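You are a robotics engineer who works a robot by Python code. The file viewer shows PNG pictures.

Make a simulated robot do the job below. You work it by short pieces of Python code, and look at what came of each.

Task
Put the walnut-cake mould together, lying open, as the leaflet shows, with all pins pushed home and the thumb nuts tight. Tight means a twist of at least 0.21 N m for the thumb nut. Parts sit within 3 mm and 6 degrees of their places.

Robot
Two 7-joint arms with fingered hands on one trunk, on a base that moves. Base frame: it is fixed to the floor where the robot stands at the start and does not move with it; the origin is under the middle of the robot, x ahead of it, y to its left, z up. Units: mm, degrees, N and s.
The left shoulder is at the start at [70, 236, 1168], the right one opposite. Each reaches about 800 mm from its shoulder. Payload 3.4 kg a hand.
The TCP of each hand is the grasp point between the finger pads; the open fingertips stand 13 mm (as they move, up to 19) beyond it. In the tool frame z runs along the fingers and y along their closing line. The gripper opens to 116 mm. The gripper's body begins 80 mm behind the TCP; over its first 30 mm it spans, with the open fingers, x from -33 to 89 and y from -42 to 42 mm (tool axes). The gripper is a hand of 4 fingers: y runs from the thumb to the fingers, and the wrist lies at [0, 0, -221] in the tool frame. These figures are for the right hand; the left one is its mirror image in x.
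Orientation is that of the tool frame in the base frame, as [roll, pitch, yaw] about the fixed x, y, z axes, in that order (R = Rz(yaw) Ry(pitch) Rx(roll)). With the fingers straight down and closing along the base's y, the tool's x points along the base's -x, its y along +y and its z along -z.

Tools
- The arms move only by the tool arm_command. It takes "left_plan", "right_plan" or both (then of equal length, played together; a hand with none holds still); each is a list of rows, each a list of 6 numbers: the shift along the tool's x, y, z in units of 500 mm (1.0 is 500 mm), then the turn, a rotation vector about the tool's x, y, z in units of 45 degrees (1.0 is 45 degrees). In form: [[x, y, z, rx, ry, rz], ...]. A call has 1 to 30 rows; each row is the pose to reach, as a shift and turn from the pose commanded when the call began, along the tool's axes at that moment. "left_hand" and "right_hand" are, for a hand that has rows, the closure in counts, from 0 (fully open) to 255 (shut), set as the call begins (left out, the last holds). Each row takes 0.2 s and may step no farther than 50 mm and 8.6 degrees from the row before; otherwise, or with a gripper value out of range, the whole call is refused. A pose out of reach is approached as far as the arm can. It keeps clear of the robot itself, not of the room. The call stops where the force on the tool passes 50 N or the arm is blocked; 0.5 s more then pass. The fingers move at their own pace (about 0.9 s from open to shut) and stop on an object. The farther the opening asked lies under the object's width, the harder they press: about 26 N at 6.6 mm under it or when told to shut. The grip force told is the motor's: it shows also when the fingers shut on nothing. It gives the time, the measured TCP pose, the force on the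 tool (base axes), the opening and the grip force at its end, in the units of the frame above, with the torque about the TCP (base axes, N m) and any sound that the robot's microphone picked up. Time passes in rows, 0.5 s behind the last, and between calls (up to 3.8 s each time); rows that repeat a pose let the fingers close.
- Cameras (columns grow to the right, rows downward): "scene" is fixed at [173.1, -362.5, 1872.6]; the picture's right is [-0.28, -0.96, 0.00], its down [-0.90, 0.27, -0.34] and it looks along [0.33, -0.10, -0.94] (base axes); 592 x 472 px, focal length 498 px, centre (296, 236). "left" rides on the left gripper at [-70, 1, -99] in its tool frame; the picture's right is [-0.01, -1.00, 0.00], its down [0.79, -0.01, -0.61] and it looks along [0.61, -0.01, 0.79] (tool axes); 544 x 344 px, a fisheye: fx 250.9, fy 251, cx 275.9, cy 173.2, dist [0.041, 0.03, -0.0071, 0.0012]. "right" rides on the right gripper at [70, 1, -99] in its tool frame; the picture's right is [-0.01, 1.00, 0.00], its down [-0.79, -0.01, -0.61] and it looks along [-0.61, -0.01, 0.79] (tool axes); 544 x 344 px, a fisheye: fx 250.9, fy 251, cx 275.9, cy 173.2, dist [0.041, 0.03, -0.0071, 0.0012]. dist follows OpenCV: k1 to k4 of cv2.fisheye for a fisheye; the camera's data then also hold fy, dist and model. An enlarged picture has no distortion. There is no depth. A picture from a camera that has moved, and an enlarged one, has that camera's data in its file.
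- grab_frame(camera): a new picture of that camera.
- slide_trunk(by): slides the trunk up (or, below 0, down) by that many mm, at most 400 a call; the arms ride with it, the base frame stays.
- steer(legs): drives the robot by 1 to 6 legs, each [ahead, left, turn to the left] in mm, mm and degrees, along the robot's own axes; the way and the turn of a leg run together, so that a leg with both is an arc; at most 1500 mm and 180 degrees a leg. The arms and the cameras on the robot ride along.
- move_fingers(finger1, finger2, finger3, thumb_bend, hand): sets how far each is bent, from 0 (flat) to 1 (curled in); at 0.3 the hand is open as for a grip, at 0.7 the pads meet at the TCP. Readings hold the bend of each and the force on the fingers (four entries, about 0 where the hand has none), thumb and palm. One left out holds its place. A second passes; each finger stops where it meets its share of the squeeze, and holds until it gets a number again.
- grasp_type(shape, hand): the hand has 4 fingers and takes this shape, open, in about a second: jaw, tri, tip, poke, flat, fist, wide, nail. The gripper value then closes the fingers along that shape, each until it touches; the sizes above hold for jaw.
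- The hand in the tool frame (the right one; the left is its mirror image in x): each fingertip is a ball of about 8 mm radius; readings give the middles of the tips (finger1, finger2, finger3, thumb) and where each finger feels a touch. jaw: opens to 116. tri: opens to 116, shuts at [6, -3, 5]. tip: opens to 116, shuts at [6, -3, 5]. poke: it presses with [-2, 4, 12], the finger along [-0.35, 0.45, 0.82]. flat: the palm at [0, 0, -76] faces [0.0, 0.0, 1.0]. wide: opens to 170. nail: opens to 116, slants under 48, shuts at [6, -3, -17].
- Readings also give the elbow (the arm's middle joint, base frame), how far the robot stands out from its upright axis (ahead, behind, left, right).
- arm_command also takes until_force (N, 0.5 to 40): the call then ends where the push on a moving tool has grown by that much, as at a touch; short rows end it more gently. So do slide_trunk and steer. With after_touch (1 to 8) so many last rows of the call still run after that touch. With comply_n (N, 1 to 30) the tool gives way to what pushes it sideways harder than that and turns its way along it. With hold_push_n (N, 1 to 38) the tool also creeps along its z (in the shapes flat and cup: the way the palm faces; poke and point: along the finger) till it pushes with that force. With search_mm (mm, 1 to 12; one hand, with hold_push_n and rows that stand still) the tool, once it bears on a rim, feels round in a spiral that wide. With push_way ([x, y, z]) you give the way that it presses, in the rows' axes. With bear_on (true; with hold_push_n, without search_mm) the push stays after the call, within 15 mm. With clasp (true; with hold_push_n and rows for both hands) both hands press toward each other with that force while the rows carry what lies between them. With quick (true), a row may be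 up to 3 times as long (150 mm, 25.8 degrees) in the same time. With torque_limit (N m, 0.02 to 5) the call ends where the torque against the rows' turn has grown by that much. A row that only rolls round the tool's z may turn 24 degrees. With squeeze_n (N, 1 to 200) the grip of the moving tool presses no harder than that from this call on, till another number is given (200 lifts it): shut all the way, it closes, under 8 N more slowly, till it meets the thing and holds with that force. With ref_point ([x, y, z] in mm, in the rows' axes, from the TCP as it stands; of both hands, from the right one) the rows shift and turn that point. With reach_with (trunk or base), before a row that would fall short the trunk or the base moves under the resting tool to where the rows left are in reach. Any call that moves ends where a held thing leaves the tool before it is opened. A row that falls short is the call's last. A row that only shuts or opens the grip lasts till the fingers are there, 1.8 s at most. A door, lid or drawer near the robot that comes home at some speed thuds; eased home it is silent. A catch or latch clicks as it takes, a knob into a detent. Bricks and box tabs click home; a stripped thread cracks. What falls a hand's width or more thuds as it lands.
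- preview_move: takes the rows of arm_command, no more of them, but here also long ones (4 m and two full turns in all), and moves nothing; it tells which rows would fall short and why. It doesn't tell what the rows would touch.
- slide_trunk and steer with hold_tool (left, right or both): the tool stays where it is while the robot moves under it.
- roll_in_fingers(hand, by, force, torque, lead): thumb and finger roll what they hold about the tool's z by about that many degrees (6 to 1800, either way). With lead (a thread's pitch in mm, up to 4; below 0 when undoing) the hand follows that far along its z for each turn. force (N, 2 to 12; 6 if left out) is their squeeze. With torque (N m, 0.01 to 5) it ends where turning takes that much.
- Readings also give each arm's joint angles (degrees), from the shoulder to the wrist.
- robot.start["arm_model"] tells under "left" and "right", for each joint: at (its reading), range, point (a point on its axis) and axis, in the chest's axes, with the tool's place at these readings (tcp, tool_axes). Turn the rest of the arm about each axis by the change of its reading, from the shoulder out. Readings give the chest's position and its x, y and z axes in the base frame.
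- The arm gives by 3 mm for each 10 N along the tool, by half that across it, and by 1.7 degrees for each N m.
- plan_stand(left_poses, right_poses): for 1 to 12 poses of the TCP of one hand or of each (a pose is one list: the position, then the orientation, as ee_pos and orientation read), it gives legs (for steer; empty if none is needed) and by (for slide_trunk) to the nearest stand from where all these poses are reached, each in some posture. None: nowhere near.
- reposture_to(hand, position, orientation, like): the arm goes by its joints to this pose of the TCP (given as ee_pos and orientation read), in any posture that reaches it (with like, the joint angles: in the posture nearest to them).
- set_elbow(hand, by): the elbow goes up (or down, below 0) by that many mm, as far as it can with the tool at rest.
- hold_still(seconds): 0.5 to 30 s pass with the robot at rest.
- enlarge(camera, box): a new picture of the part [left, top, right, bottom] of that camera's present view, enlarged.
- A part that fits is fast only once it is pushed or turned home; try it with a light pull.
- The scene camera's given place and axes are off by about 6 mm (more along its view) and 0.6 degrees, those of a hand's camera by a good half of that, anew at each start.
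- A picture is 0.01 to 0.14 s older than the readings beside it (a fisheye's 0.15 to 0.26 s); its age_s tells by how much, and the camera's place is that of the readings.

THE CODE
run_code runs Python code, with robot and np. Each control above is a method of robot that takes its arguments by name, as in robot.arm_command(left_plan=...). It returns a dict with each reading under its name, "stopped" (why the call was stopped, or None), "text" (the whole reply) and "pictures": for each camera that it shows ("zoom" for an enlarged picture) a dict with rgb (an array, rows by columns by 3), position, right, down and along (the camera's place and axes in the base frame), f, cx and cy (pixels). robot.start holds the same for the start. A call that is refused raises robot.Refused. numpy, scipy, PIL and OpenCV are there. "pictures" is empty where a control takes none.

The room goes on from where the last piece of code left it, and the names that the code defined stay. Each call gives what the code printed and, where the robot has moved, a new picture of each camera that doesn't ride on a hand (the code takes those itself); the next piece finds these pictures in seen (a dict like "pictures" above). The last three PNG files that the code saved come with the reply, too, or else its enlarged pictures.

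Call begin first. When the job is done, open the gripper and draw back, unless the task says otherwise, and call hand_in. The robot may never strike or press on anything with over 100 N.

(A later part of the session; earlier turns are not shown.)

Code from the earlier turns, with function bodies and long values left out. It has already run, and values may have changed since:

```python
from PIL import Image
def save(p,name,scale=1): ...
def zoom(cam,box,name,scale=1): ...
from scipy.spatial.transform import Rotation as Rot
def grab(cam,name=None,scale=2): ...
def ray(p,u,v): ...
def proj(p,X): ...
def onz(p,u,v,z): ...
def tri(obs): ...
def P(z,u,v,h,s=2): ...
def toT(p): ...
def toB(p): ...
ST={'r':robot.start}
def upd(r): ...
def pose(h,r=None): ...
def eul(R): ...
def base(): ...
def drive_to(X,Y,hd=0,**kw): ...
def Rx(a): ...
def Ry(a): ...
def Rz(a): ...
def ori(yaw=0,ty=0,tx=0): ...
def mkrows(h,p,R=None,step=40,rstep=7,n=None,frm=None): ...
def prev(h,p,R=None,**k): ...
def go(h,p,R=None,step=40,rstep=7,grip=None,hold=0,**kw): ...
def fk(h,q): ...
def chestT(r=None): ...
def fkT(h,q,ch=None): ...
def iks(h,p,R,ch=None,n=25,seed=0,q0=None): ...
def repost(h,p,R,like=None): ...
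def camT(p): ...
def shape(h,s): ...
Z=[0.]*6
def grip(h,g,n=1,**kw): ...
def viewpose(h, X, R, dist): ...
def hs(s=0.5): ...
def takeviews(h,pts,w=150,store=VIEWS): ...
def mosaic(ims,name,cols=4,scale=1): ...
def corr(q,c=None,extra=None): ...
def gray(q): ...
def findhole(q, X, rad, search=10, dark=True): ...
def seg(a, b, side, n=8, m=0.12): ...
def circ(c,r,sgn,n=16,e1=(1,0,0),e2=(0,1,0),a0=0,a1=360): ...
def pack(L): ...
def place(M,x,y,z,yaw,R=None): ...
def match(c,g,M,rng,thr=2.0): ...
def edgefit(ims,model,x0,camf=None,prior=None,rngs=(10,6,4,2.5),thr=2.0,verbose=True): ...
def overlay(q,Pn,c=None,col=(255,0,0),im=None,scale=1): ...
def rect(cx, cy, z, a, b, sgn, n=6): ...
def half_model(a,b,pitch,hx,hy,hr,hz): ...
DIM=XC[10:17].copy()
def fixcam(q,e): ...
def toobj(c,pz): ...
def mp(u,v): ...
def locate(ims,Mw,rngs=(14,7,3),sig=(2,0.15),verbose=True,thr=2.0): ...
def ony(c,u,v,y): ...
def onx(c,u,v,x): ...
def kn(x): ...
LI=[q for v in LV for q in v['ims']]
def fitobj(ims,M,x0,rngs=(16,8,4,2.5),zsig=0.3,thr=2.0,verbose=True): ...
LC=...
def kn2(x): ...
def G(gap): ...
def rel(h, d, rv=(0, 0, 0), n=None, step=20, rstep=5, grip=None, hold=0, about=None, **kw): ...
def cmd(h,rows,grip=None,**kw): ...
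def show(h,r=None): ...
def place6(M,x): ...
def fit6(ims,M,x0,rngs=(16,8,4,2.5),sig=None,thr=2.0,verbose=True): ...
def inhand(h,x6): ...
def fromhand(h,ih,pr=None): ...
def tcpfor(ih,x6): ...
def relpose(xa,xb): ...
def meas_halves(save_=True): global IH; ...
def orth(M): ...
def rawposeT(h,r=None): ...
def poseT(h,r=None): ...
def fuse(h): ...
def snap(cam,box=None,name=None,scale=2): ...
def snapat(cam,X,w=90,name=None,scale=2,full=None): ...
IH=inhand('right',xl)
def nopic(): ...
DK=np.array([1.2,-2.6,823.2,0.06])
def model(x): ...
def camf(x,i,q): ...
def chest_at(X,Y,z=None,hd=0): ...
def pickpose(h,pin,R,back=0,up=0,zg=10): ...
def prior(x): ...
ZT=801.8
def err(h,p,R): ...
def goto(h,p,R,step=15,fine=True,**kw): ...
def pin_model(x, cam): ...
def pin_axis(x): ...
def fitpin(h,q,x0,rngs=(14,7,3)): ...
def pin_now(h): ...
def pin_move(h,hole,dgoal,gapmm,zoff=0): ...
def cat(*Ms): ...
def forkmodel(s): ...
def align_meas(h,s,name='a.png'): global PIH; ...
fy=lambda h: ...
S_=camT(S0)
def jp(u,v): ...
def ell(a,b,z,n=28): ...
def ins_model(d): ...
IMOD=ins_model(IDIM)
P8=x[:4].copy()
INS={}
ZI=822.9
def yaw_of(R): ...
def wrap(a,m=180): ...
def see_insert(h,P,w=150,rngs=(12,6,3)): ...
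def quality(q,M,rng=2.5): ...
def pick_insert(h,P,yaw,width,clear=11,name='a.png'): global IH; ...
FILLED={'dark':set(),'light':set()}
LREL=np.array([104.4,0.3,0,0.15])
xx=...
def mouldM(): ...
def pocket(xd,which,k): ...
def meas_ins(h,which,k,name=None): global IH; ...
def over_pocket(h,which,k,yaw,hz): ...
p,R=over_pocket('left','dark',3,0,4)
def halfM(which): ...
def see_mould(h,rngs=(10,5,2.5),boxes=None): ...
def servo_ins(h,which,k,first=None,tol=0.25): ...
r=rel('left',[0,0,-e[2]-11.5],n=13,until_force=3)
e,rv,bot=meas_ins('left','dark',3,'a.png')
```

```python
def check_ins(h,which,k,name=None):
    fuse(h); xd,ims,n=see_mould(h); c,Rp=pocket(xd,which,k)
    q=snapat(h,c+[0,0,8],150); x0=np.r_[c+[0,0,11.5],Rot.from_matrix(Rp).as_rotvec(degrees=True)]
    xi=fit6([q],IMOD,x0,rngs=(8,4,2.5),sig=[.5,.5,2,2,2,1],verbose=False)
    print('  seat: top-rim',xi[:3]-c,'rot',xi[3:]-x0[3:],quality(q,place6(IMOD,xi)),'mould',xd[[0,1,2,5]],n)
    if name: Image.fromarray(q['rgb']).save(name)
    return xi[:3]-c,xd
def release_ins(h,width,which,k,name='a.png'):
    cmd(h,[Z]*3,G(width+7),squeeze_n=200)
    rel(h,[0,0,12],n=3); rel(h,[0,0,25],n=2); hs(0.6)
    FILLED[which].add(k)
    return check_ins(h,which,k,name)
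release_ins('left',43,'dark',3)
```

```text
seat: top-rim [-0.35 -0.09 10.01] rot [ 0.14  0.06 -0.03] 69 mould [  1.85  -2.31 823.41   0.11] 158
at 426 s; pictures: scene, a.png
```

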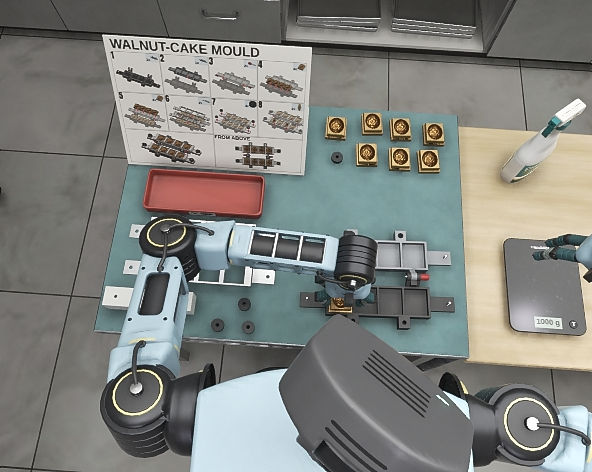

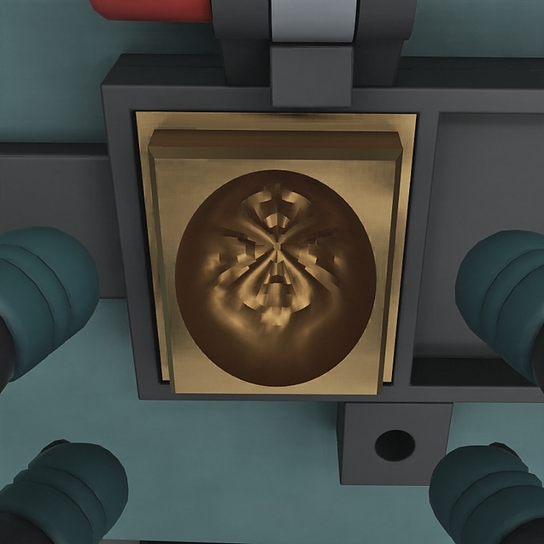

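```python
go('left',[0,100,950],ori(0)); go('left',[-20,380,1050],ori(10,0),grip=0)
Sc=corr(S_)
print('leaflet',onz(Sc,304,174,ZT),[onz(Sc,311,48,z_) for z_ in (1000,1050,1100)])
print('bottle',onz(Sc,515,172,ZT),[onz(Sc,575,108,z_) for z_ in (1000,1050)],onz(Sc,546,130,1000))
def chest_at(X,Y,z=None,hd=0): return (np.array([X,Y,z or chestT()[0][2]])+Rz(hd)@[3,0,0],Rz(hd))
for n,yaw,Y0 in (('D',180,-110),('A',180,30),('B',90,-10),('G',90,-110)):
    P=INS[n]
    for zc in (1168,1090):
        print(n,zc,[(round(x[0]),x[1].round().tolist(),x[2].round().tolist()) for x in iks('right',P[:3],ori(yaw),chest_at(-315,Y0,zc,75),n=6)[:2]])
for X0,Y0 in ((-500,-110),(-450,-200),(-520,0)):
    print(X0,Y0,[(round(x[0]),x[1].round().tolist(),x[2].round().tolist()) for x in iks('right',np.array([0,-81,835.]),ori(180),chest_at(X0,Y0,1130,75),n=6)[:2]])
print(ST['r']['right_joint angles'],ST['r']['left_joint angles'],toT(ST['r']['left_elbow']),ST['r']['stands out'])
nopic()
```

```text
leaflet [307.65 164.87 801.8 ] [array([ 507.87,  159.26, 1000.  ]), array([ 464.38,  159.63, 1050.  ]), array([ 420.89,  160.  , 1100.  ])]
bottle [ 331.65 -338.48  801.8 ] [array([ 376.12, -384.15, 1000.  ]), array([ 340.25, -352.32, 1050.  ])] [ 321.53 -317.65 1000.  ]
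D 1168 [(36, [79.0, 44.0, 111.0, 68.0, -88.0, -75.0, 51.0], [176.0, 12.0, 1125.0]), (32, [91.0, 47.0, 115.0, 68.0, 79.0, 66.0, -128.0], [184.0, 2.0, 1160.0])]
D 1090 [(42, [116.0, 46.0, 105.0, 73.0, 61.0, 65.0, -125.0], [178.0, -7.0, 1159.0]), (38, [97.0, 43.0, 101.0, 73.0, -99.0, -77.0, 50.0], [175.0, 19.0, 1107.0])]
A 1168 [(37, [82.0, 35.0, 110.0, 64.0, 90.0, 74.0, -115.0], [156.0, 189.0, 1129.0]), (28, [94.0, 40.0, 119.0, 64.0, 71.0, 64.0, -114.0], [167.0, 175.0, 1171.0])]
A 1090 [(40, [103.0, 35.0, 107.0, 70.0, 70.0, 71.0, -115.0], [156.0, 188.0, 1132.0]), (37, [95.0, 34.0, 102.0, 69.0, -99.0, -78.0, 63.0], [153.0, 198.0, 1104.0])]
B 1168 [(36, [80.0, 44.0, 111.0, 58.0, 89.0, 74.0, -28.0], [175.0, 113.0, 1127.0]), (29, [-36.0, 64.0, 47.0, 58.0, -112.0, 86.0, 27.0], [165.0, -109.0, 1076.0])]
B 1090 [(42, [103.0, 43.0, 105.0, 64.0, 70.0, 73.0, -28.0], [175.0, 116.0, 1123.0]), (17, [-39.0, 65.0, 62.0, 64.0, -116.0, 98.0, 27.0], [167.0, -115.0, 1012.0])]
G 1168 [(33, [98.0, 35.0, 114.0, 93.0, 84.0, 61.0, -50.0], [154.0, 55.0, 1188.0]), (19, [-47.0, 40.0, 64.0, 93.0, -121.0, 96.0, 34.0], [83.0, -281.0, 1027.0])]
G 1090 [(45, [108.0, 30.0, 102.0, 98.0, 77.0, 68.0, -49.0], [140.0, 63.0, 1153.0]), (9, [-51.0, 43.0, 75.0, 98.0, -116.0, 106.0, 37.0], [95.0, -286.0, 973.0])]
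-500 -110 [(7, [47.0, 139.0, -89.0, 137.0, -87.0, 47.0, -18.0], [-98.0, -285.0, 1261.0]), (7, [-56.0, 24.0, 65.0, 137.0, -118.0, 106.0, -31.0], [-174.0, -322.0, 987.0])]
-450 -200 [(2, [84.0, 123.0, -104.0, 142.0, -103.0, 76.0, 5.0], [-1.0, -375.0, 1138.0]), (2, [-50.0, 41.0, 48.0, 142.0, -118.0, 105.0, -6.0], [-54.0, -374.0, 992.0])]
-520 0 [(15, [112.0, 29.0, 103.0, 129.0, -91.0, -59.0, 9.0], [-70.0, 172.0, 1212.0]), (8, [-58.0, 10.0, 79.0, 129.0, -118.0, 106.0, -56.0], [-259.0, -224.0, 984.0])]
[89.5, 104.1, -83.1, 119.2, -86.7, 95.5, -29.7] [82.1, 82.8, -59.8, 144.3, -72.3, 103.5, -16.6] [-178.28  633.83 1190.6 ] [405.0, 263.0, 569.0, 566.0]
at 430 s; pictures: scene, n.png
```

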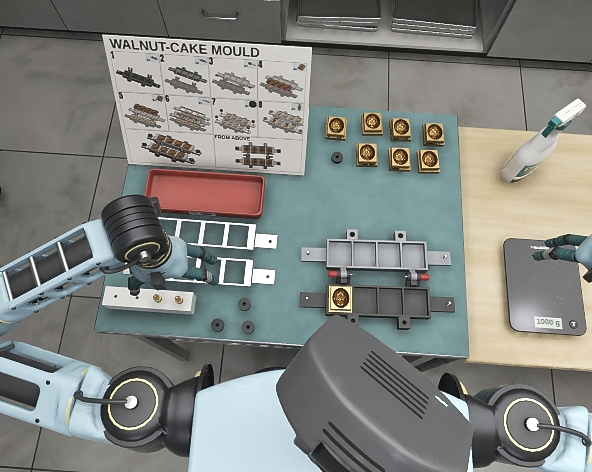

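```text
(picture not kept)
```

```python
r=drive_to(-520,128)
r=upd(robot.steer(legs=[[0,0,55]])); print(base())
r=drive_to(-520,-40,55)
r=upd(robot.slide_trunk(by=-70)); show('right'); show('left'); print(r['right_joint angles'],chestT()[0])
go('right',[120,-110,930],ori(180)); print(ST['r']['right_joint angles'],toT(ST['r']['right_elbow']))
r=drive_to(-420,-40,55); r=drive_to(-348,-40,55); show('right')
P=INS['D']; print(prev('right',[P[0],P[1],ZI],ori(180)).split('\n')[0])
```

```text
base (array([-525.27,  129.31]), 0.0) None
(array([-521.35,  127.35]), 55.0)
base (array([-520.82,  -37.72]), 54.8) None
right T [ 40.5 -31.2 928.6] eul [180.    0.1   9.7] F [0.2 0.5 0.1] M [ 0.01 -0.03 -0.02] gap 115.5 ff [0.0, 0.1, 0.1, 0.0]
left T [-566.3  342.9  979.9] eul [-180.    -0.1 -115.1] F [-0.2 -1.3  1. ] M [ 0.01  0.   -0.01] gap 115.5 ff [0.0, 0.1, 0.0, 0.0]
[88.3, 104.2, -82.3, 119.3, -86.6, 95.1, -29.7] [-521.55  -37.76 1116.8 ]
[86.5, 107.8, -80.9, 101.1, -87.6, 95.3, -41.9] [-103.   -318.28 1123.2 ]
base (array([-422.44,  -36.93]), 54.5) None
base (array([-344.27,  -42.86]), 54.8) None
right T [ 295.6 -115.5  930.1] eul [180.    0.    0.1] F [ 0.1  0.9 -0.1] M [ 0.   -0.01  0.01] gap 115.5 ff [0.1, 0.0, 0.0, 0.1]
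every row is in reach
at 443 s; pictures: scene
```

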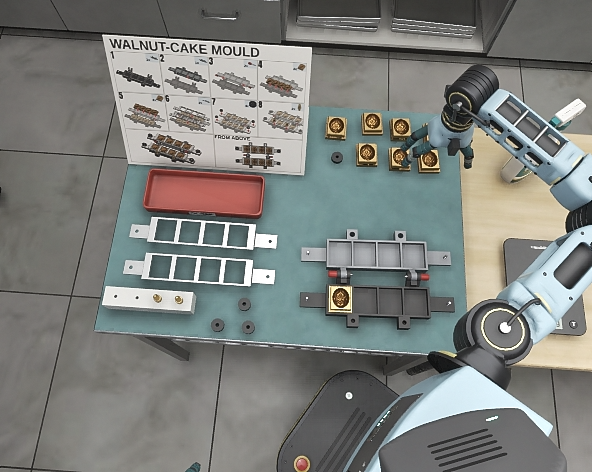

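```python
P=INS['D']
pick_insert('right',P,P[3]+180,43); print(ST['r']['right_joint angles'],toT(ST['r']['right_elbow']))
```

```text
seen [ 420.7  -148.02  822.48    0.18] 70
seen [ 421.12 -148.44  823.38    0.15] 68 (array([ 0.71, -0.1 , -0.64]), array([0.04, 0.03, 0.08]))
right T [ 420.8 -148.9  823.5] eul [180.    0.    0.1] F [-0.2  0.7  0.2] M [-0.03 -0.02  0.  ] gap 53.5 ff [0.0, 0.1, 0.0, 0.0]
seen [ 420.81 -148.29  823.69    0.19] [-0.01  0.63  0.55] [ 0.01 -0.03  0.07]
right T [ 419.9 -147.9  823.2] eul [180.    0.2   0.6] F [ 0.7 -0.3  0.5] M [0.   0.05 0.  ] gap 39.4 ff [11.6, 11.2, 10.8, 0.0]
[[19.3, 26.7, 3.9], [-19.0, 26.3, 3.5], [-19.1, -26.9, 3.6], [18.9, -27.1, 4.0]]
right T [ 419.8 -147.6  868.5] eul [180.    0.2   0.6] F [-0.  -0.3 -0.7] M [ 0.01  0.   -0.02] gap 39.4 ff [11.4, 11.0, 10.7, 0.0]
in hand [ 0.58 -0.27  0.41] tilt [-0.  0.  1.] 51
[78.4, 87.6, -82.5, 56.9, -88.1, 86.3, -66.6] [ 128.81 -245.6  1109.2 ]
at 455 s; pictures: scene, a.png
```

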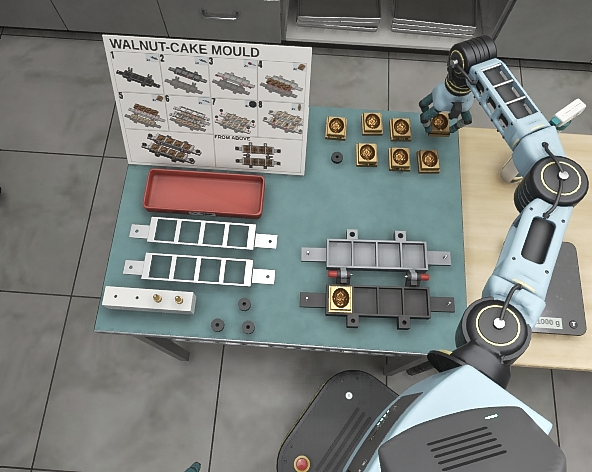

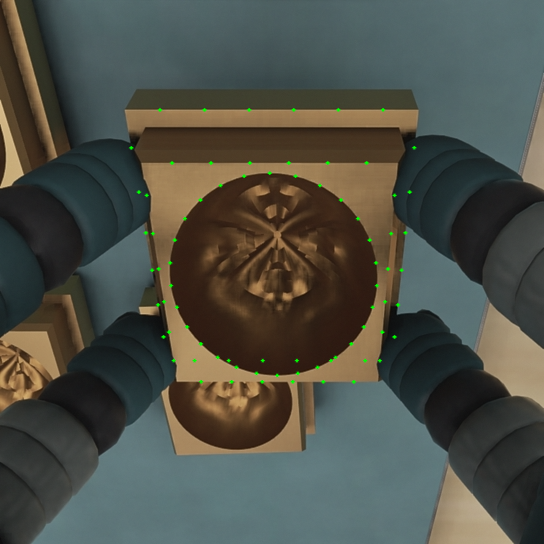

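```python
def place_insert(h,which,k,yaw,width,name='a.png'):
    p,R=over_pocket(h,which,k,yaw,32)
    r=go(h,p,R,step=30)
    p,R=over_pocket(h,which,k,yaw,4.5)
    r=goto(h,p,R,step=6,until_force=3)
    assert not r['stopped']
    e,rv,bot=servo_ins(h,which,k)
    assert np.abs(e[:2]).max()<0.6
    r=rel(h,[0,0,-e[2]-9.5],n=11,until_force=3); hs(0.6); show(h)
    e,rv,bot=meas_ins(h,which,k)
    if e[2]<-5.5: 
        release_ins(h,width,which,k,name); return True
    meas_ins(h,which,k,name); print('NOT IN'); return False
DK=np.array([1.8,-2.6,823.2,0.11])
rel('right',[-40,0,22],n=3)
r=drive_to(-570,-40,55); show('right')
place_insert('right','dark',0,180,43); print(ST['r']['right_joint angles'])
```

```text
base (array([-575.59,  -41.3 ]), 54.9) None
right T [ 152.9 -144.7  891.3] eul [180.    0.1   0.6] F [-0.1 -0.7 -0.7] M [0.   0.02 0.01] gap 39.4 ff [11.4, 11.0, 10.7, 0.1]
  bottom-rim [-0.03 -0.66  3.46] turn [-0.21 -0.14  0.07] q 47 100 mould [  1.65  -1.76 823.59   0.17]
  bottom-rim [0.04 0.16 2.39] turn [-0.21 -0.13  0.07] q 49 103 mould [  2.96  -1.46 823.82   0.11]
  bottom-rim [ 0.2  -0.16  1.32] turn [ 0.32 -0.1   0.06] q 47 101 mould [  2.11  -1.61 822.84   0.1 ]
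TXT: stopped in row 11 (right hand): the force on the tool changed by as much as was asked; the commanded pose now lies on the row's line, as far along as the tool got
right T [  1.1 -83.  838.2] eul [179.8   0.5   0.6] F [-3.   1.6 -1.4] M [0.04 0.03 0.01] gap 39.4 ff [10.9, 10.6, 11.1, 0.0]
  bottom-rim [-0.59 -0.3  -6.85] turn [ 0.08 -0.36 -0.01] q 47 90 mould [  2.63  -1.48 823.22   0.12]
  seat: top-rim [-0.57 -0.05  9.69] rot [-0.06 -0.13 -0.  ] 70 mould [  1.94  -1.77 823.18   0.18] 117
[73.2, 112.6, -80.2, 118.2, -86.9, 82.3, -29.9]
at 473 s; pictures: scene, a.png
```

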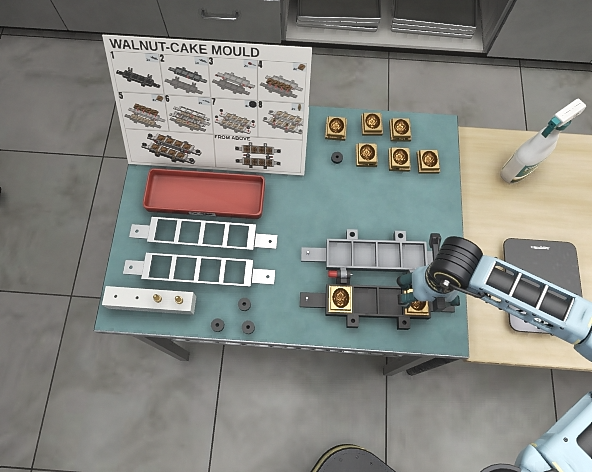

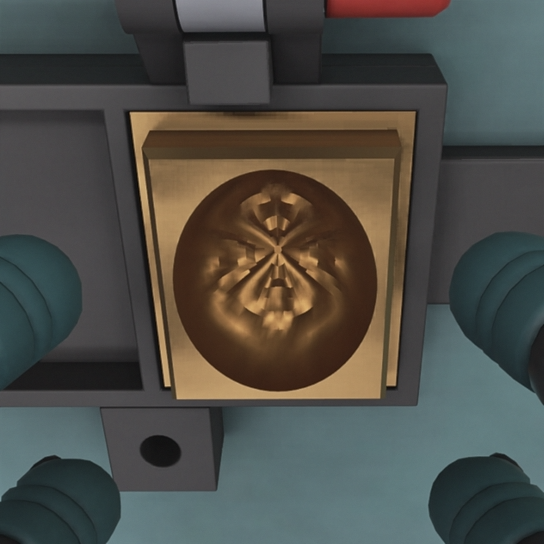

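```python
def fetch(n,off,width,X0,Y0,clear=11):
    P=INS[n]; b,hd=base()
    p,R=poseT('right'); go('right',[p[0],p[1],900],R)
    # hand so that it ends over the insert after the drive, 60 mm short
    go('right',[P[0]-60-(X0-b[0]),P[1]-(Y0-b[1]),905],ori(P[3]+off),grip=G(width+clear))
    if X0>-375: drive_to(X0-50,Y0,55)
    drive_to(X0,Y0,55)
    t=prev('right',[P[0],P[1],ZI],ori(P[3]+off)).split('\n')[0]; assert 'every row' in t,t
    pick_insert('right',P,P[3]+off,width,clear,name='b.png')
fetch('G',90,50.5,-390,-40)
```

```text
base (array([-394.01,  -40.96]), 54.9) None
seen [ 346.   -131.27  823.66    2.64] 70
seen [ 346.45 -131.8   822.96    2.46] 70 (array([-1.35,  0.21,  0.17]), array([0.37, 0.07, 0.14]))
right T [ 345.9 -131.9  825.2] eul [180.    0.1 -87.5] F [ 0.2 -0.6  0.2] M [-0.01  0.02 -0.02] gap 60.4 ff [0.1, 0.0, 0.0, 0.1]
seen [ 346.61 -132.3   824.24    2.58] [ 0.74 -0.36 -0.59] [-0.12 -0.01  0.11]
right T [ 345.9 -131.9  821.9] eul [180.    0.2 -87.5] F [-0.  -0.3 -0.4] M [0.02 0.01 0.01] gap 45.4 ff [11.4, 11.1, 10.9, 0.0]
[[19.0, 30.3, 3.9], [-19.1, 30.7, 3.6], [-19.6, -30.2, 3.5], [19.3, -29.7, 4.4]]
right T [ 347.4 -133.4  867.4] eul [180.    0.1 -87.5] F [-0.2  0.  -0.6] M [ 0.01  0.   -0.02] gap 45.4 ff [11.4, 11.2, 10.6, 0.1]
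in hand [-0.15 -0.11 -0.39] tilt [-0.  0.  1.] 47
at 489 s; pictures: scene, b.png
```

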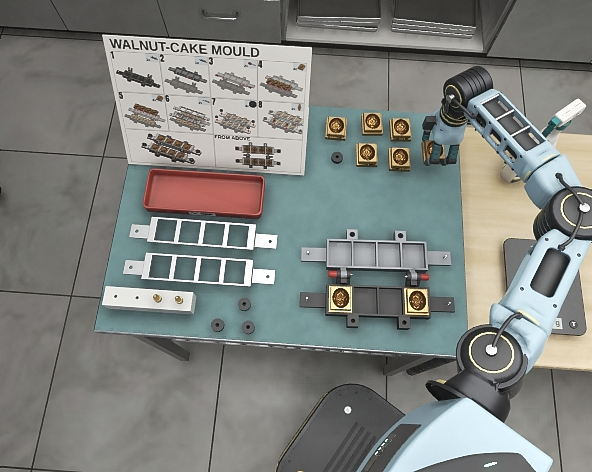

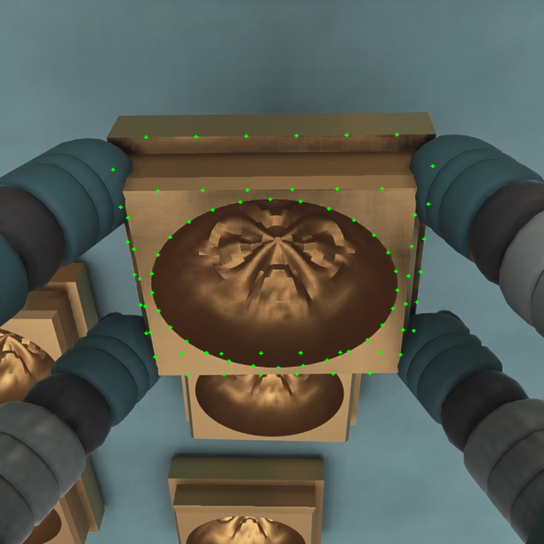

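```python
rel('right',[-30,0,24],n=3)
r=drive_to(-575,-40,55)
place_insert('right','dark',1,90,50.5); print(ST['r']['right_joint angles'])
```

```text
base (array([-572.3 ,  -37.25]), 54.8) None
  bottom-rim [1.7  0.08 4.32] turn [-0.16 -0.16 -0.29] q 56 131 mould [  1.1   -2.42 823.05   0.04]
  bottom-rim [-0.07 -0.34  3.28] turn [-0.08 -0.2   0.19] q 54 136 mould [  0.24  -2.52 822.26   0.03]
  bottom-rim [0.08 0.53 1.28] turn [-0.1   0.19  0.18] q 61 139 mould [  0.26  -3.45 824.04   0.07]
  bottom-rim [ 0.08 -0.1   1.31] turn [-0.07  0.16  0.17] q 62 136 mould [  0.57  -3.15 823.33   0.01]
right T [  0.9 -30.5 835.9] eul [-179.9    0.2  -90.2] F [0.3 1.8 2.8] M [0.01 0.03 0.03] gap 45.4 ff [12.3, 10.9, 11.6, 0.1]
  bottom-rim [-0.38  0.4  -8.3 ] turn [-0.04  0.23 -0.02] q 61 110 mould [  0.87  -2.57 823.41   0.02]
  seat: top-rim [-0.3   0.48  9.81] rot [0.03 0.08 0.08] 70 mould [  0.38  -2.65 822.66   0.  ] 157
[68.2, 104.2, -75.0, 117.8, -88.2, 81.9, 68.7]
at 507 s; pictures: scene, a.png
```

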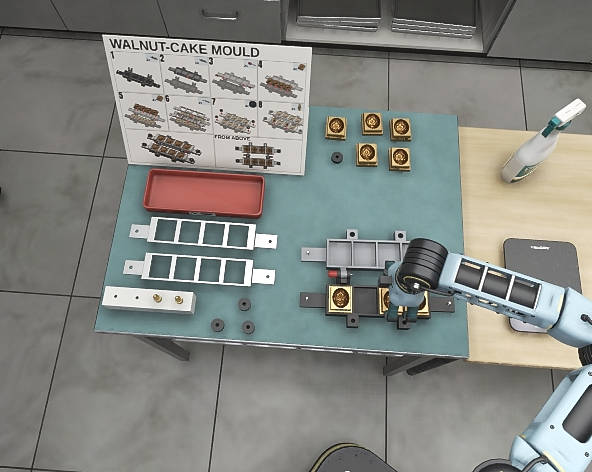

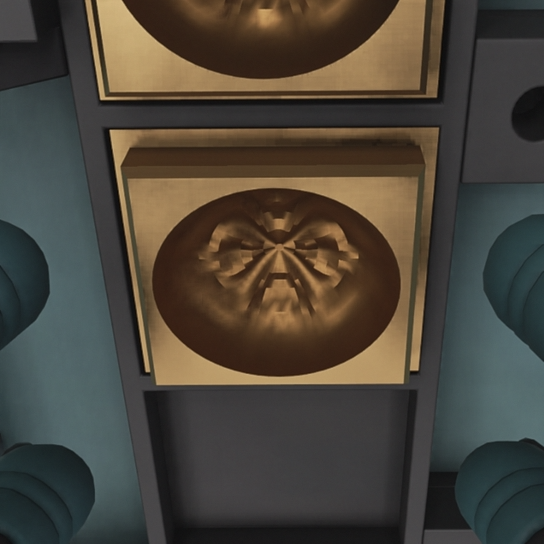

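```python
DK=np.array([1.1,-2.6,823.2,0.06])
fetch('F',90,50.5,-390,0,clear=9)
rel('right',[-30,0,24],n=3)
r=drive_to(-575,0,55)
place_insert('right','dark',2,90,50.5); print(ST['r']['right_joint angles'])
```

```text
base (array([-385.77,   -2.39]), 54.8) None
seen [349.75 -62.72 823.43  -0.06] 70
seen [349.54 -63.36 822.93   0.06] 63 (array([-0.39, -0.32, -0.34]), array([ 0.3 ,  0.23, -0.38]))
right T [350.5 -62.4 824.1] eul [-179.9    0.2  -90. ] F [-0.4 -0.  -1.2] M [0.01 0.   0.  ] gap 58.7 ff [0.0, 0.1, 0.1, 0.0]
seen [350.59 -62.28 823.92   0.01] [0.14 0.13 0.23] [-0.18  0.11  0.01]
right T [350.6 -63.  823.9] eul [-179.9    0.2  -90. ] F [ 1.2  0.9 -0.1] M [0.02 0.02 0.01] gap 45.2 ff [11.5, 11.3, 10.7, 0.0]
[[18.9, 31.0, 5.1], [-19.2, 31.4, 4.0], [-18.4, -30.0, 4.9], [19.4, -30.1, 4.0]]
right T [351.8 -64.1 868.3] eul [-179.9    0.2  -90. ] F [ 1.2  0.5 -0.7] M [ 0.03 -0.02  0.02] gap 45.1 ff [11.6, 11.1, 10.8, 0.1]
in hand [-0.15  0.18 -0.05] tilt [-0.01  0.01  1.  ] 45
base (array([-576.67,    0.92]), 54.699999999999996) None
  bottom-rim [ 0.81 -0.12  4.33] turn [ 0.02 -0.88 -0.34] q 49 105 mould [  0.55  -3.29 823.5    0.07]
  bottom-rim [ 0.35 -0.15  2.21] turn [-0.05 -0.02 -0.39] q 55 102 mould [  1.55  -3.17 823.6    0.12]
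  bottom-rim [0.24 0.23 2.22] turn [-0.06 -0.1   0.13] q 56 98 mould [  1.63  -3.32 823.35   0.1 ]
  bottom-rim [-0.83 -0.    1.17] turn [-0.08 -0.1   0.14] q 60 94 mould [  1.42  -2.43 823.23   0.12]
  bottom-rim [0.17 0.53 1.02] turn [-0.1  -0.09  0.16] q 61 105 mould [  1.16  -3.08 823.12   0.13]
  bottom-rim [ 0.37 -0.71  1.2 ] turn [-0.07  0.25 -0.35] q 56 86 mould [  1.03  -2.46 822.86   0.02]
Traceback (most recent call last):
  File "code93", line 5, in <module>
    place_insert('right','dark',2,90,50.5); print(ST['r']['right_joint angles'])
    ~~~~~~~~~~~~^^^^^^^^^^^^^^^^^^^^^^^^^^
  File "code90", line 8, in place_insert
    assert np.abs(e[:2]).max()<0.6
           ^^^^^^^^^^^^^^^^^^^^^^^
AssertionError
at 535 s; pictures: scene, b.png
```

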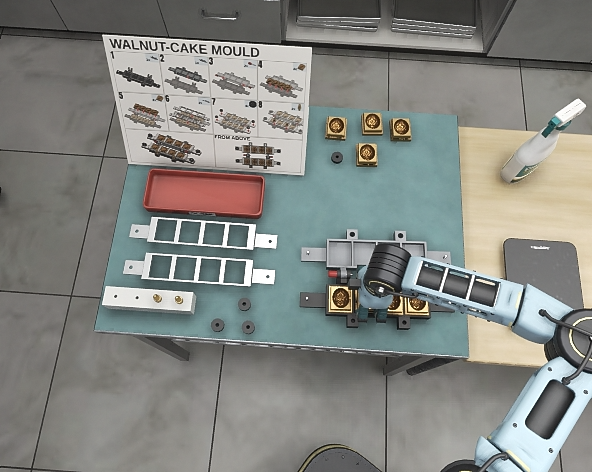

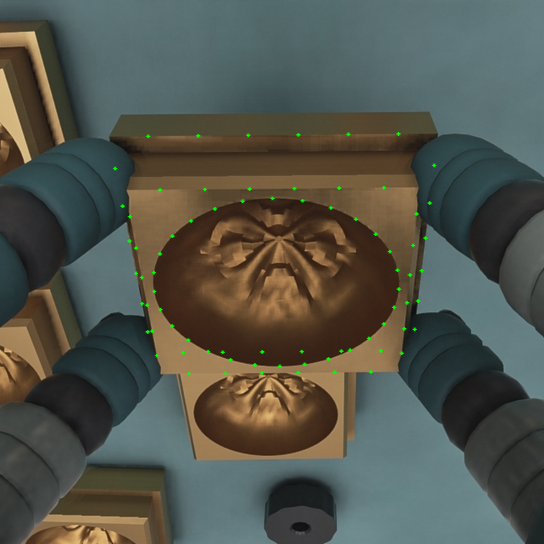

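```python
def servo_ins(h,which,k,first=None,tol=0.33):
    e,rv,bot=first or meas_ins(h,which,k)
    for it in range(9):
        if np.abs(e[:2]).max()<tol and abs(rv[2])<0.45 and e[2]<2.5: break
        dz=-min(max(e[2]-1.3,0),1.6); g=0.9 if it==0 and np.abs(e[:2]).max()>0.8 else 0.6
        rel(h,[-g*e[0],-g*e[1],dz],rv*(0.7 if np.abs(rv).max()>0.4 else 0.0),about=bot,n=2); hs(0.6)
        e,rv,bot=meas_ins(h,which,k)
    return e,rv,bot
def finish_insert(h,which,k,width,name='a.png'):
    e,rv,bot=servo_ins(h,which,k)
    assert np.abs(e[:2]).max()<0.6
    r=rel(h,[0,0,-e[2]-9.5],n=11,until_force=3); hs(0.6); show(h)
    e,rv,bot=meas_ins(h,which,k)
    if e[2]<-5.5: 
        release_ins(h,width,which,k,name); return True
    meas_ins(h,which,k,name); print('NOT IN'); return False
def place_insert(h,which,k,yaw,width,name='a.png'):
    p,R=over_pocket(h,which,k,yaw,32)
    r=go(h,p,R,step=30)
    p,R=over_pocket(h,which,k,yaw,4.5)
    r=goto(h,p,R,step=6,until_force=3)
    assert not r['stopped']
    return finish_insert(h,which,k,width,name)
finish_insert('right','dark',2,50.5)
```

```text
bottom-rim [ 0.37 -0.71  1.18] turn [-0.06  0.25 -0.35] q 56 86 mould [  1.03  -2.46 822.87   0.03]
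  bottom-rim [-0.65 -0.28  1.07] turn [-0.01  0.23 -0.37] q 55 92 mould [  0.93  -3.49 822.99   0.1 ]
  bottom-rim [0.26 0.1  0.99] turn [-0.08  0.28 -0.41] q 55 102 mould [  1.45  -2.94 823.55   0.06]
TXT: stopped in row 11 (right hand): the force on the tool changed by as much as was asked; the commanded pose now lies on the row's line, as far along as the tool got
right T [  1.   24.5 836.5] eul [-179.6    0.4  -89.8] F [ 0.5  2.1 -0.9] M [ 0.06  0.02 -0.08] gap 45.5 ff [11.9, 11.9, 13.1, 0.0]
  bottom-rim [-0.31  0.5  -8.7 ] turn [-0.25  0.2  -0.  ] q 61 85 mould [  2.56  -3.21 823.74   0.06]
  seat: top-rim [-0.2   0.57  9.63] rot [-0.09 -0.05 -0.08] 70 mould [  1.63  -3.22 823.62   0.06] 111
at 546 s; pictures: scene, a.png
```

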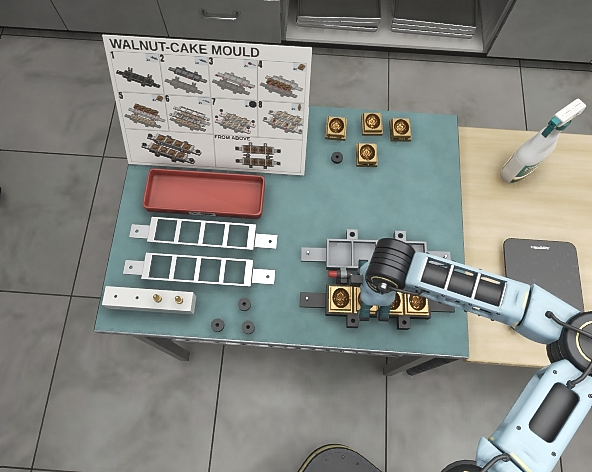

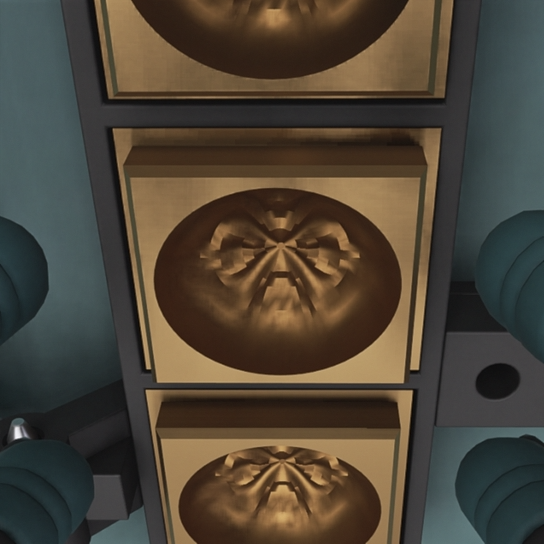

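```python
fetch('E',180,43,-385,40,clear=10)
rel('right',[-30,0,24],n=3)
r=drive_to(-500,-20,55)
place_insert('right','light',0,180,43); print(ST['r']['right_joint angles'])
```

```text
base (array([-384.26,   40.59]), 54.9) None
seen [358.66  16.28 823.81   0.85] 70
seen [358.84  16.34 823.74   0.88] 70 (array([0.51, 0.51, 0.41]), array([ 0.04, -0.02,  0.1 ]))
right T [358.9  16.4 823.7] eul [179.9   0.    0.8] F [-0.2 -0.4  0.1] M [0.   0.03 0.  ] gap 52.8 ff [0.1, 0.1, 0.1, 0.1]
seen [358.53  15.55 823.75   0.86] [-0.42 -0.81  0.48] [ 0.08 -0.01  0.09]
right T [359.2  16.6 823.3] eul [179.9   0.1   0.8] F [-1.  -0.3  0.7] M [-0.03  0.    0.02] gap 39.5 ff [11.6, 11.3, 11.2, 0.0]
[[19.4, 27.2, 4.4], [-19.3, 27.2, 4.3], [-18.2, -27.5, 3.5], [19.2, -27.4, 4.7]]
right T [358.   18.  868.8] eul [179.9   0.    0.8] F [ 0.3 -0.1 -0.8] M [ 0.03  0.02 -0.02] gap 39.5 ff [11.7, 11.2, 11.1, 0.1]
in hand [ 0.32 -0.35  0.81] tilt [-0. -0.  1.] 54
base (array([-502.15,  -17.81]), 55.1) None
  bottom-rim [-1.14 -0.5   5.05] turn [-0.2   0.03  0.07] q 54 104 mould [  1.47  -2.01 823.59   0.18]
  bottom-rim [ 0.17 -0.63  3.05] turn [ 0.65 -0.39  0.24] q 56 100 mould [  1.89  -1.2  823.07   0.12]
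  bottom-rim [-0.48 -0.59  1.8 ] turn [ 0.21 -0.46  0.21] q 55 101 mould [  1.63  -1.98 822.75   0.09]
  bottom-rim [0.02 0.33 1.55] turn [-0.32 -0.04  0.24] q 53 102 mould [  1.48  -2.86 822.9    0.15]
TXT: stopped in row 11 (right hand): the force on the tool changed by as much as was asked; the commanded pose now lies on the row's line, as far along as the tool got
right T [105.1 -83.2 836.1] eul [-179.6    0.1    0. ] F [-3.1 -0.9  0.9] M [-0.01  0.07  0.02] gap 38.6 ff [11.1, 12.5, 11.1, 0.0]
  bottom-rim [-0.42  0.1  -9.31] turn [-0.08 -0.26 -0.01] q 55 83 mould [  1.29  -1.88 823.5    0.2 ]
  seat: top-rim [-0.46  0.56  9.69] rot [-0.09  0.01 -0.02] 70 mould [  1.82  -1.81 822.88   0.22] 129
[51.3, 115.2, -67.0, 111.3, -79.5, 72.3, -37.4]
at 581 s; pictures: scene, b.png, a.png
```

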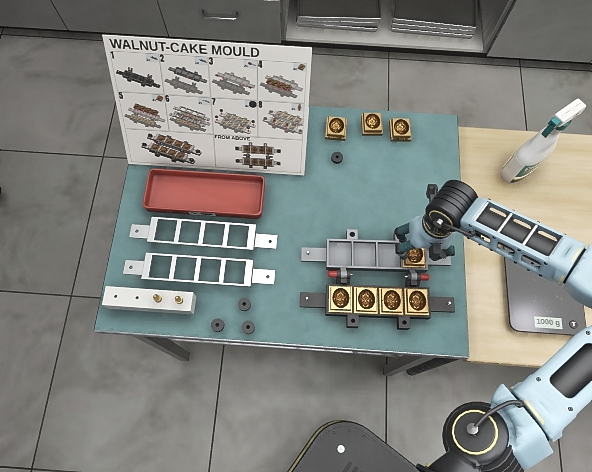

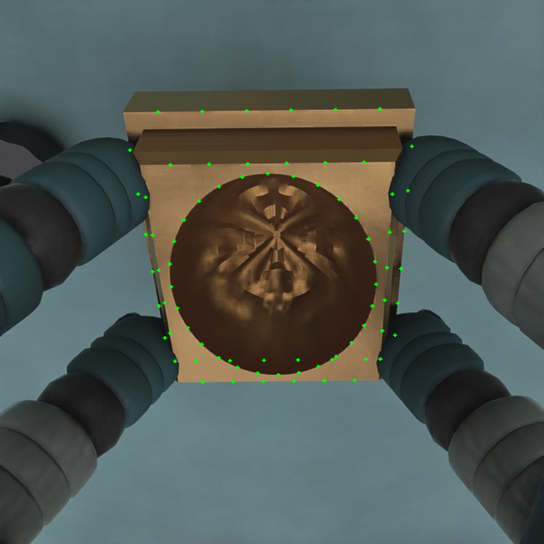

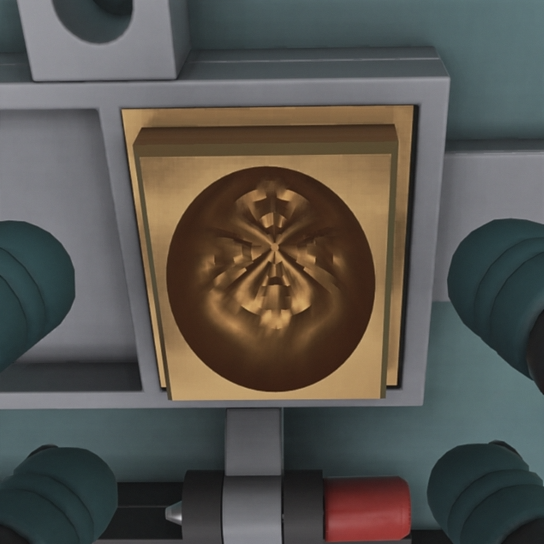

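```python
fetch('C',90,50.5,-345,10)
hs(0.5); fl=snap('right',None,'b.png',1.6); print(ST['r']['right_joint angles'])
rel('right',[-40,0,24],n=3)
r=drive_to(-500,0,55)
place_insert('right','light',1,90,50.5); print(ST['r']['right_joint angles'])
```

```text
base (array([-397.75,    5.11]), 54.9) None
base (array([-343.16,   11.15]), 55.1) None
seen [432.27 -68.14 822.99   1.78] 70
seen [432.17 -68.01 823.76   1.65] 67 (array([0.74, 0.64, 0.4 ]), array([ 0.12,  0.03, -0.14]))
right T [431.9 -68.2 824.3] eul [179.9   0.3 -88.6] F [ 0.1 -1.2  0.4] M [-0.    0.01 -0.02] gap 60.4 ff [0.0, 0.1, 0.0, 0.0]
seen [431.6  -68.87 823.71   1.73] [-0.34 -0.69 -0.22] [-0.33 -0.14  0.38]
right T [431.4 -69.7 824.3] eul [179.9   0.5 -88.7] F [-0.1  0.6 -0.3] M [ 0.02  0.03 -0.01] gap 45.8 ff [10.6, 10.6, 10.9, 0.0]
[[19.8, 29.8, 3.9], [-19.1, 29.5, 3.5], [-18.1, -30.4, 4.6], [18.9, -30.5, 3.7]]
right T [431.3 -68.7 868.8] eul [179.9   0.5 -88.8] F [ 0.3  0.2 -1. ] M [ 0.   -0.01 -0.02] gap 45.8 ff [10.6, 10.6, 10.9, 0.0]
in hand [-0.17 -0.31  0.11] tilt [0. 0. 1.] 49
[49.4, 82.0, -45.0, 54.2, -96.6, 90.5, 23.6]
base (array([-498.85,    2.68]), 55.1) None
  bottom-rim [ 0.65 -1.    4.42] turn [ 0.37  0.1  -0.01] q 49 113 mould [  0.78  -2.94 823.61   0.1 ]
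  bottom-rim [-0.52  0.22  2.91] turn [0.39 0.14 0.  ] q 50 111 mould [  0.97  -2.9  822.7    0.14]
  bottom-rim [0.18 0.34 0.78] turn [0.35 0.14 0.02] q 51 117 mould [  1.06  -2.43 823.76   0.16]
  bottom-rim [0.2  0.32 0.83] turn [0.35 0.16 0.02] q 52 121 mould [  1.07  -2.46 823.78   0.16]
right T [105.  -29.9 834.5] eul [-179.9    0.1  -90.1] F [-0.1 -0.  -0.2] M [0.01 0.01 0.02] gap 45.8 ff [10.6, 10.8, 10.9, 0.1]
  bottom-rim [-0.18  0.48 -9.01] turn [ 0.39  0.18 -0.05] q 53 86 mould [  1.2   -3.62 823.25   0.21]
  seat: top-rim [-0.07  0.56  9.5 ] rot [ 0.11  0.09 -0.14] 70 mould [  0.95  -2.01 823.87   0.15] 126
[42.1, 112.0, -57.8, 111.7, -79.5, 71.6, 58.2]
at 617 s; pictures: scene, b.png, a.png
```

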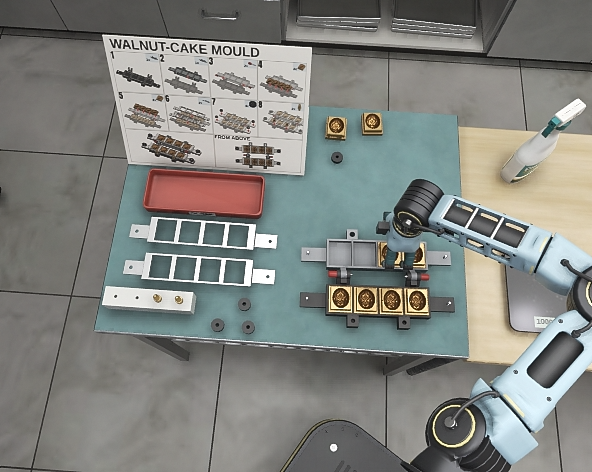

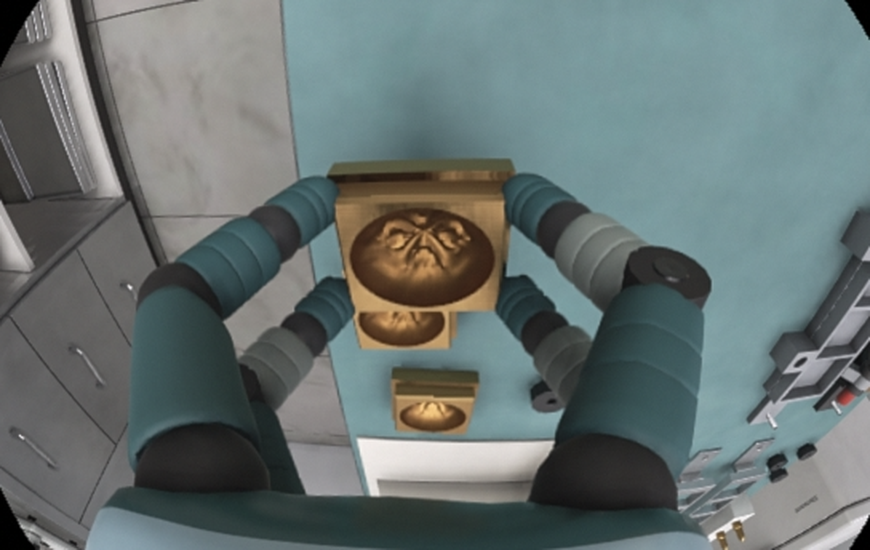

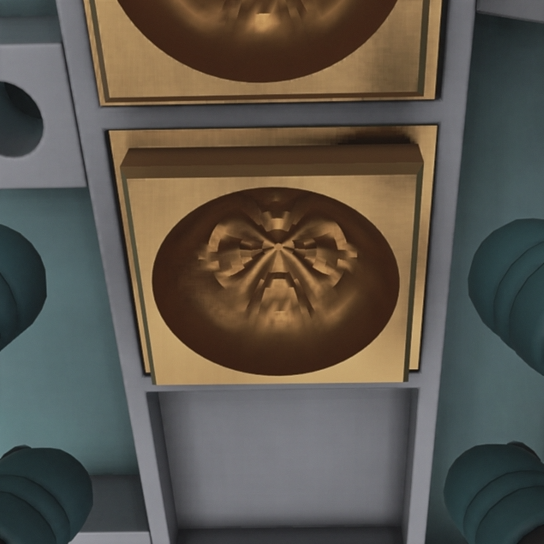

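```python
c=corr(fl); p,R=fl['tcp']
def ontool(c,u,v,x):
    o,d=ray(c,u,v); p,R=c['tcp']; o=R.T@(o-p); d=R.T@d; return o+d*(x-o[0])/d[0]
for n,(u,v) in dict(pipL=(136,295),pipR=(710,280),proxL=(128,440),proxR=(700,400),dipL=(275,232),dipR=(562,230),pipcL=(172,292),pipcR=(668,280)).items(): print(n,ontool(c,u/1.6,v/1.6,19))
print('stand',onz(c,357/1.6,438/1.6,ZT),onz(c,555/1.6,440/1.6,ZT))
nopic()
```

```text
pipL [ 19.   -67.77 -38.21]
pipR [ 19.    69.55 -33.88]
proxL [ 19.   -45.51 -75.05]
proxR [ 19.    49.19 -66.3 ]
dipL [ 19.   -38.71 -11.79]
dipR [ 19.    36.79 -12.49]
pipcL [ 19.   -57.14 -36.97]
pipcR [ 19.    57.56 -33.7 ]
stand [493.63 162.05 801.8 ] [325.   166.51 801.8 ]
at 617 s; pictures: n.png
```

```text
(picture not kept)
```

```python
P=INS['A']; b,hd=base(); X0,Y0=-345,100
p,R=poseT('right'); go('right',[p[0],p[1],900],R)
go('right',[P[0]-50-(X0-b[0]),10-(Y0-b[1]),885],ori(P[3]+180),grip=G(52))
drive_to(X0-50,Y0,55); drive_to(X0,Y0,55)
go('right',[P[0],30,868],ori(P[3]+180),step=20); print(ST['r']['right_joint angles'],toT(ST['r']['right_elbow']))
t=prev('right',[P[0],P[1],ZI],ori(P[3]+180)).split('\n')[0]; assert 'every row' in t,t
r=go('right',[P[0],P[1]-1,868],ori(P[3]+180),step=5,until_force=2.5); show('right')
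s_=snap('scene',[270,40,420,180],'a.png',1.3)
```

```text
base (array([-394.59,   97.01]), 54.6) None
base (array([-347.73,  101.22]), 54.8) None
[50.3, 79.3, -43.6, 52.7, -99.7, 91.7, -61.4] [ 141.81  -74.65 1086.  ]
right T [432.4  90.4 868.6] eul [179.7   0.2  -4. ] F [ 0.2  0.1 -0.8] M [-0.07  0.01  0.  ] gap 51.7 ff [0.0, 0.0, 0.0, 0.0]
at 628 s; pictures: scene, a.png
```

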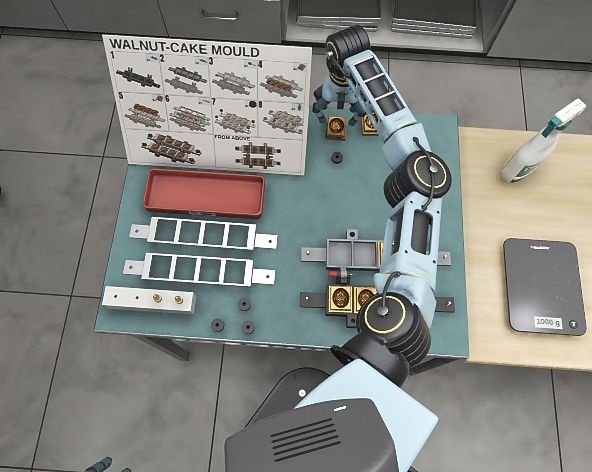

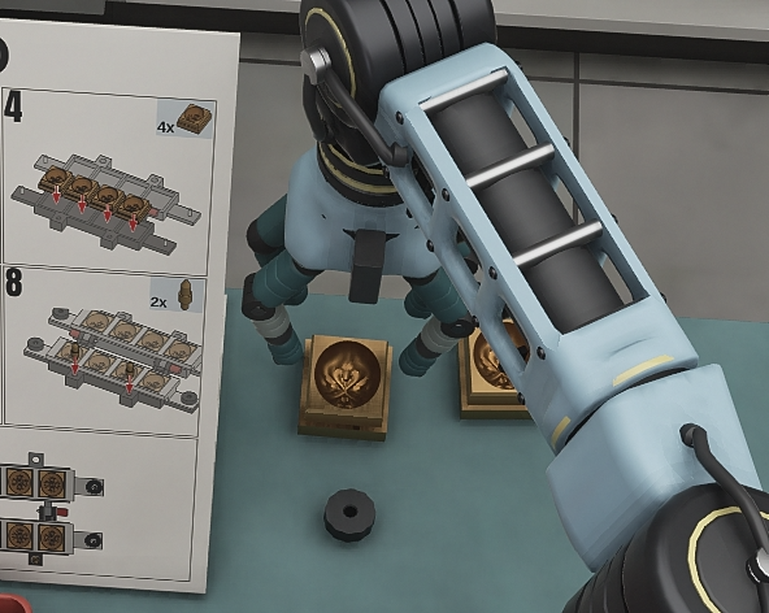

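```python
pick_insert('right',P,P[3]+180,43,9,name='b.png')
rel('right',[0,-50,0],n=3); rel('right',[-50,0,24],n=3)
r=drive_to(-500,90,55)
place_insert('right','light',3,180,43); print(ST['r']['right_joint angles'])
```

```text
seen [429.6   89.73 823.1   -3.59] 70
seen [429.62  90.12 822.87  -3.51] 69 (array([-0.17,  0.32,  0.9 ]), array([ 0.31,  0.15, -0.13]))
right T [430.   90.4 824.7] eul [-179.8    0.1   -3.4] F [-0.4  0.1  0.3] M [0. 0. 0.] gap 51.7 ff [0.0, 0.1, 0.0, 0.0]
seen [429.81  90.44 824.11  -3.52] [-0.16  0.03 -0.15] [-0.18 -0.04 -0.14]
right T [430.2  91.3 823.9] eul [-179.8    0.1   -3.3] F [-0.  -0.9  0.4] M [-0.06  0.02  0.  ] gap 38.4 ff [13.0, 12.2, 11.6, 0.0]
[[19.3, 27.6, 5.4], [-18.6, 26.8, 5.1], [-19.4, -25.3, 4.0], [18.5, -25.9, 4.2]]
right T [430.   89.4 867.9] eul [-179.8    0.1   -3.3] F [-0.4  0.5 -0.6] M [ 0.05 -0.    0.01] gap 38.4 ff [13.0, 12.2, 11.6, 0.0]
in hand [-0.28  0.17  0.12] tilt [-0. -0.  1.] 53
base (array([-496.71,   90.65]), 54.9) None
  bottom-rim [2.87 0.3  6.87] turn [-1.56  1.12  0.18] q 53 51 mould [  1.13  -2.83 824.1    0.4 ]
  bottom-rim [0.5  0.27 4.57] turn [ 0.37 -0.85  0.34] q 54 53 mould [  1.24  -3.61 821.63   0.44]
  bottom-rim [-1.01 -1.13  0.77] turn [ 1.05 -0.   -0.46] q 53 60 mould [  1.6   -1.68 823.26   0.24]
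  bottom-rim [-0.25 -0.    0.59] turn [ 0.22 -0.09 -0.04] q 54 68 mould [  2.19  -2.35 823.26   0.22]
right T [105.1  79.8 834.5] eul [179.9   0.2   0.6] F [ 0.2 -0.   1.1] M [ 0.06 -0.03 -0.01] gap 38.4 ff [12.6, 12.4, 12.4, 0.0]
  bottom-rim [-0.64 -0.03 -8.68] turn [ 0.14 -0.19 -0.05] q 54 57 mould [  1.54  -2.27 823.04   0.09]
  seat: top-rim [-0.85 -0.19  9.89] rot [ 0.3  -0.55  0.09] 70 mould [  1.9   -2.67 824.01   0.11] 69
[38.8, 108.1, -52.5, 110.8, -80.8, 74.0, -29.5]
at 657 s; pictures: scene, b.png, a.png
```

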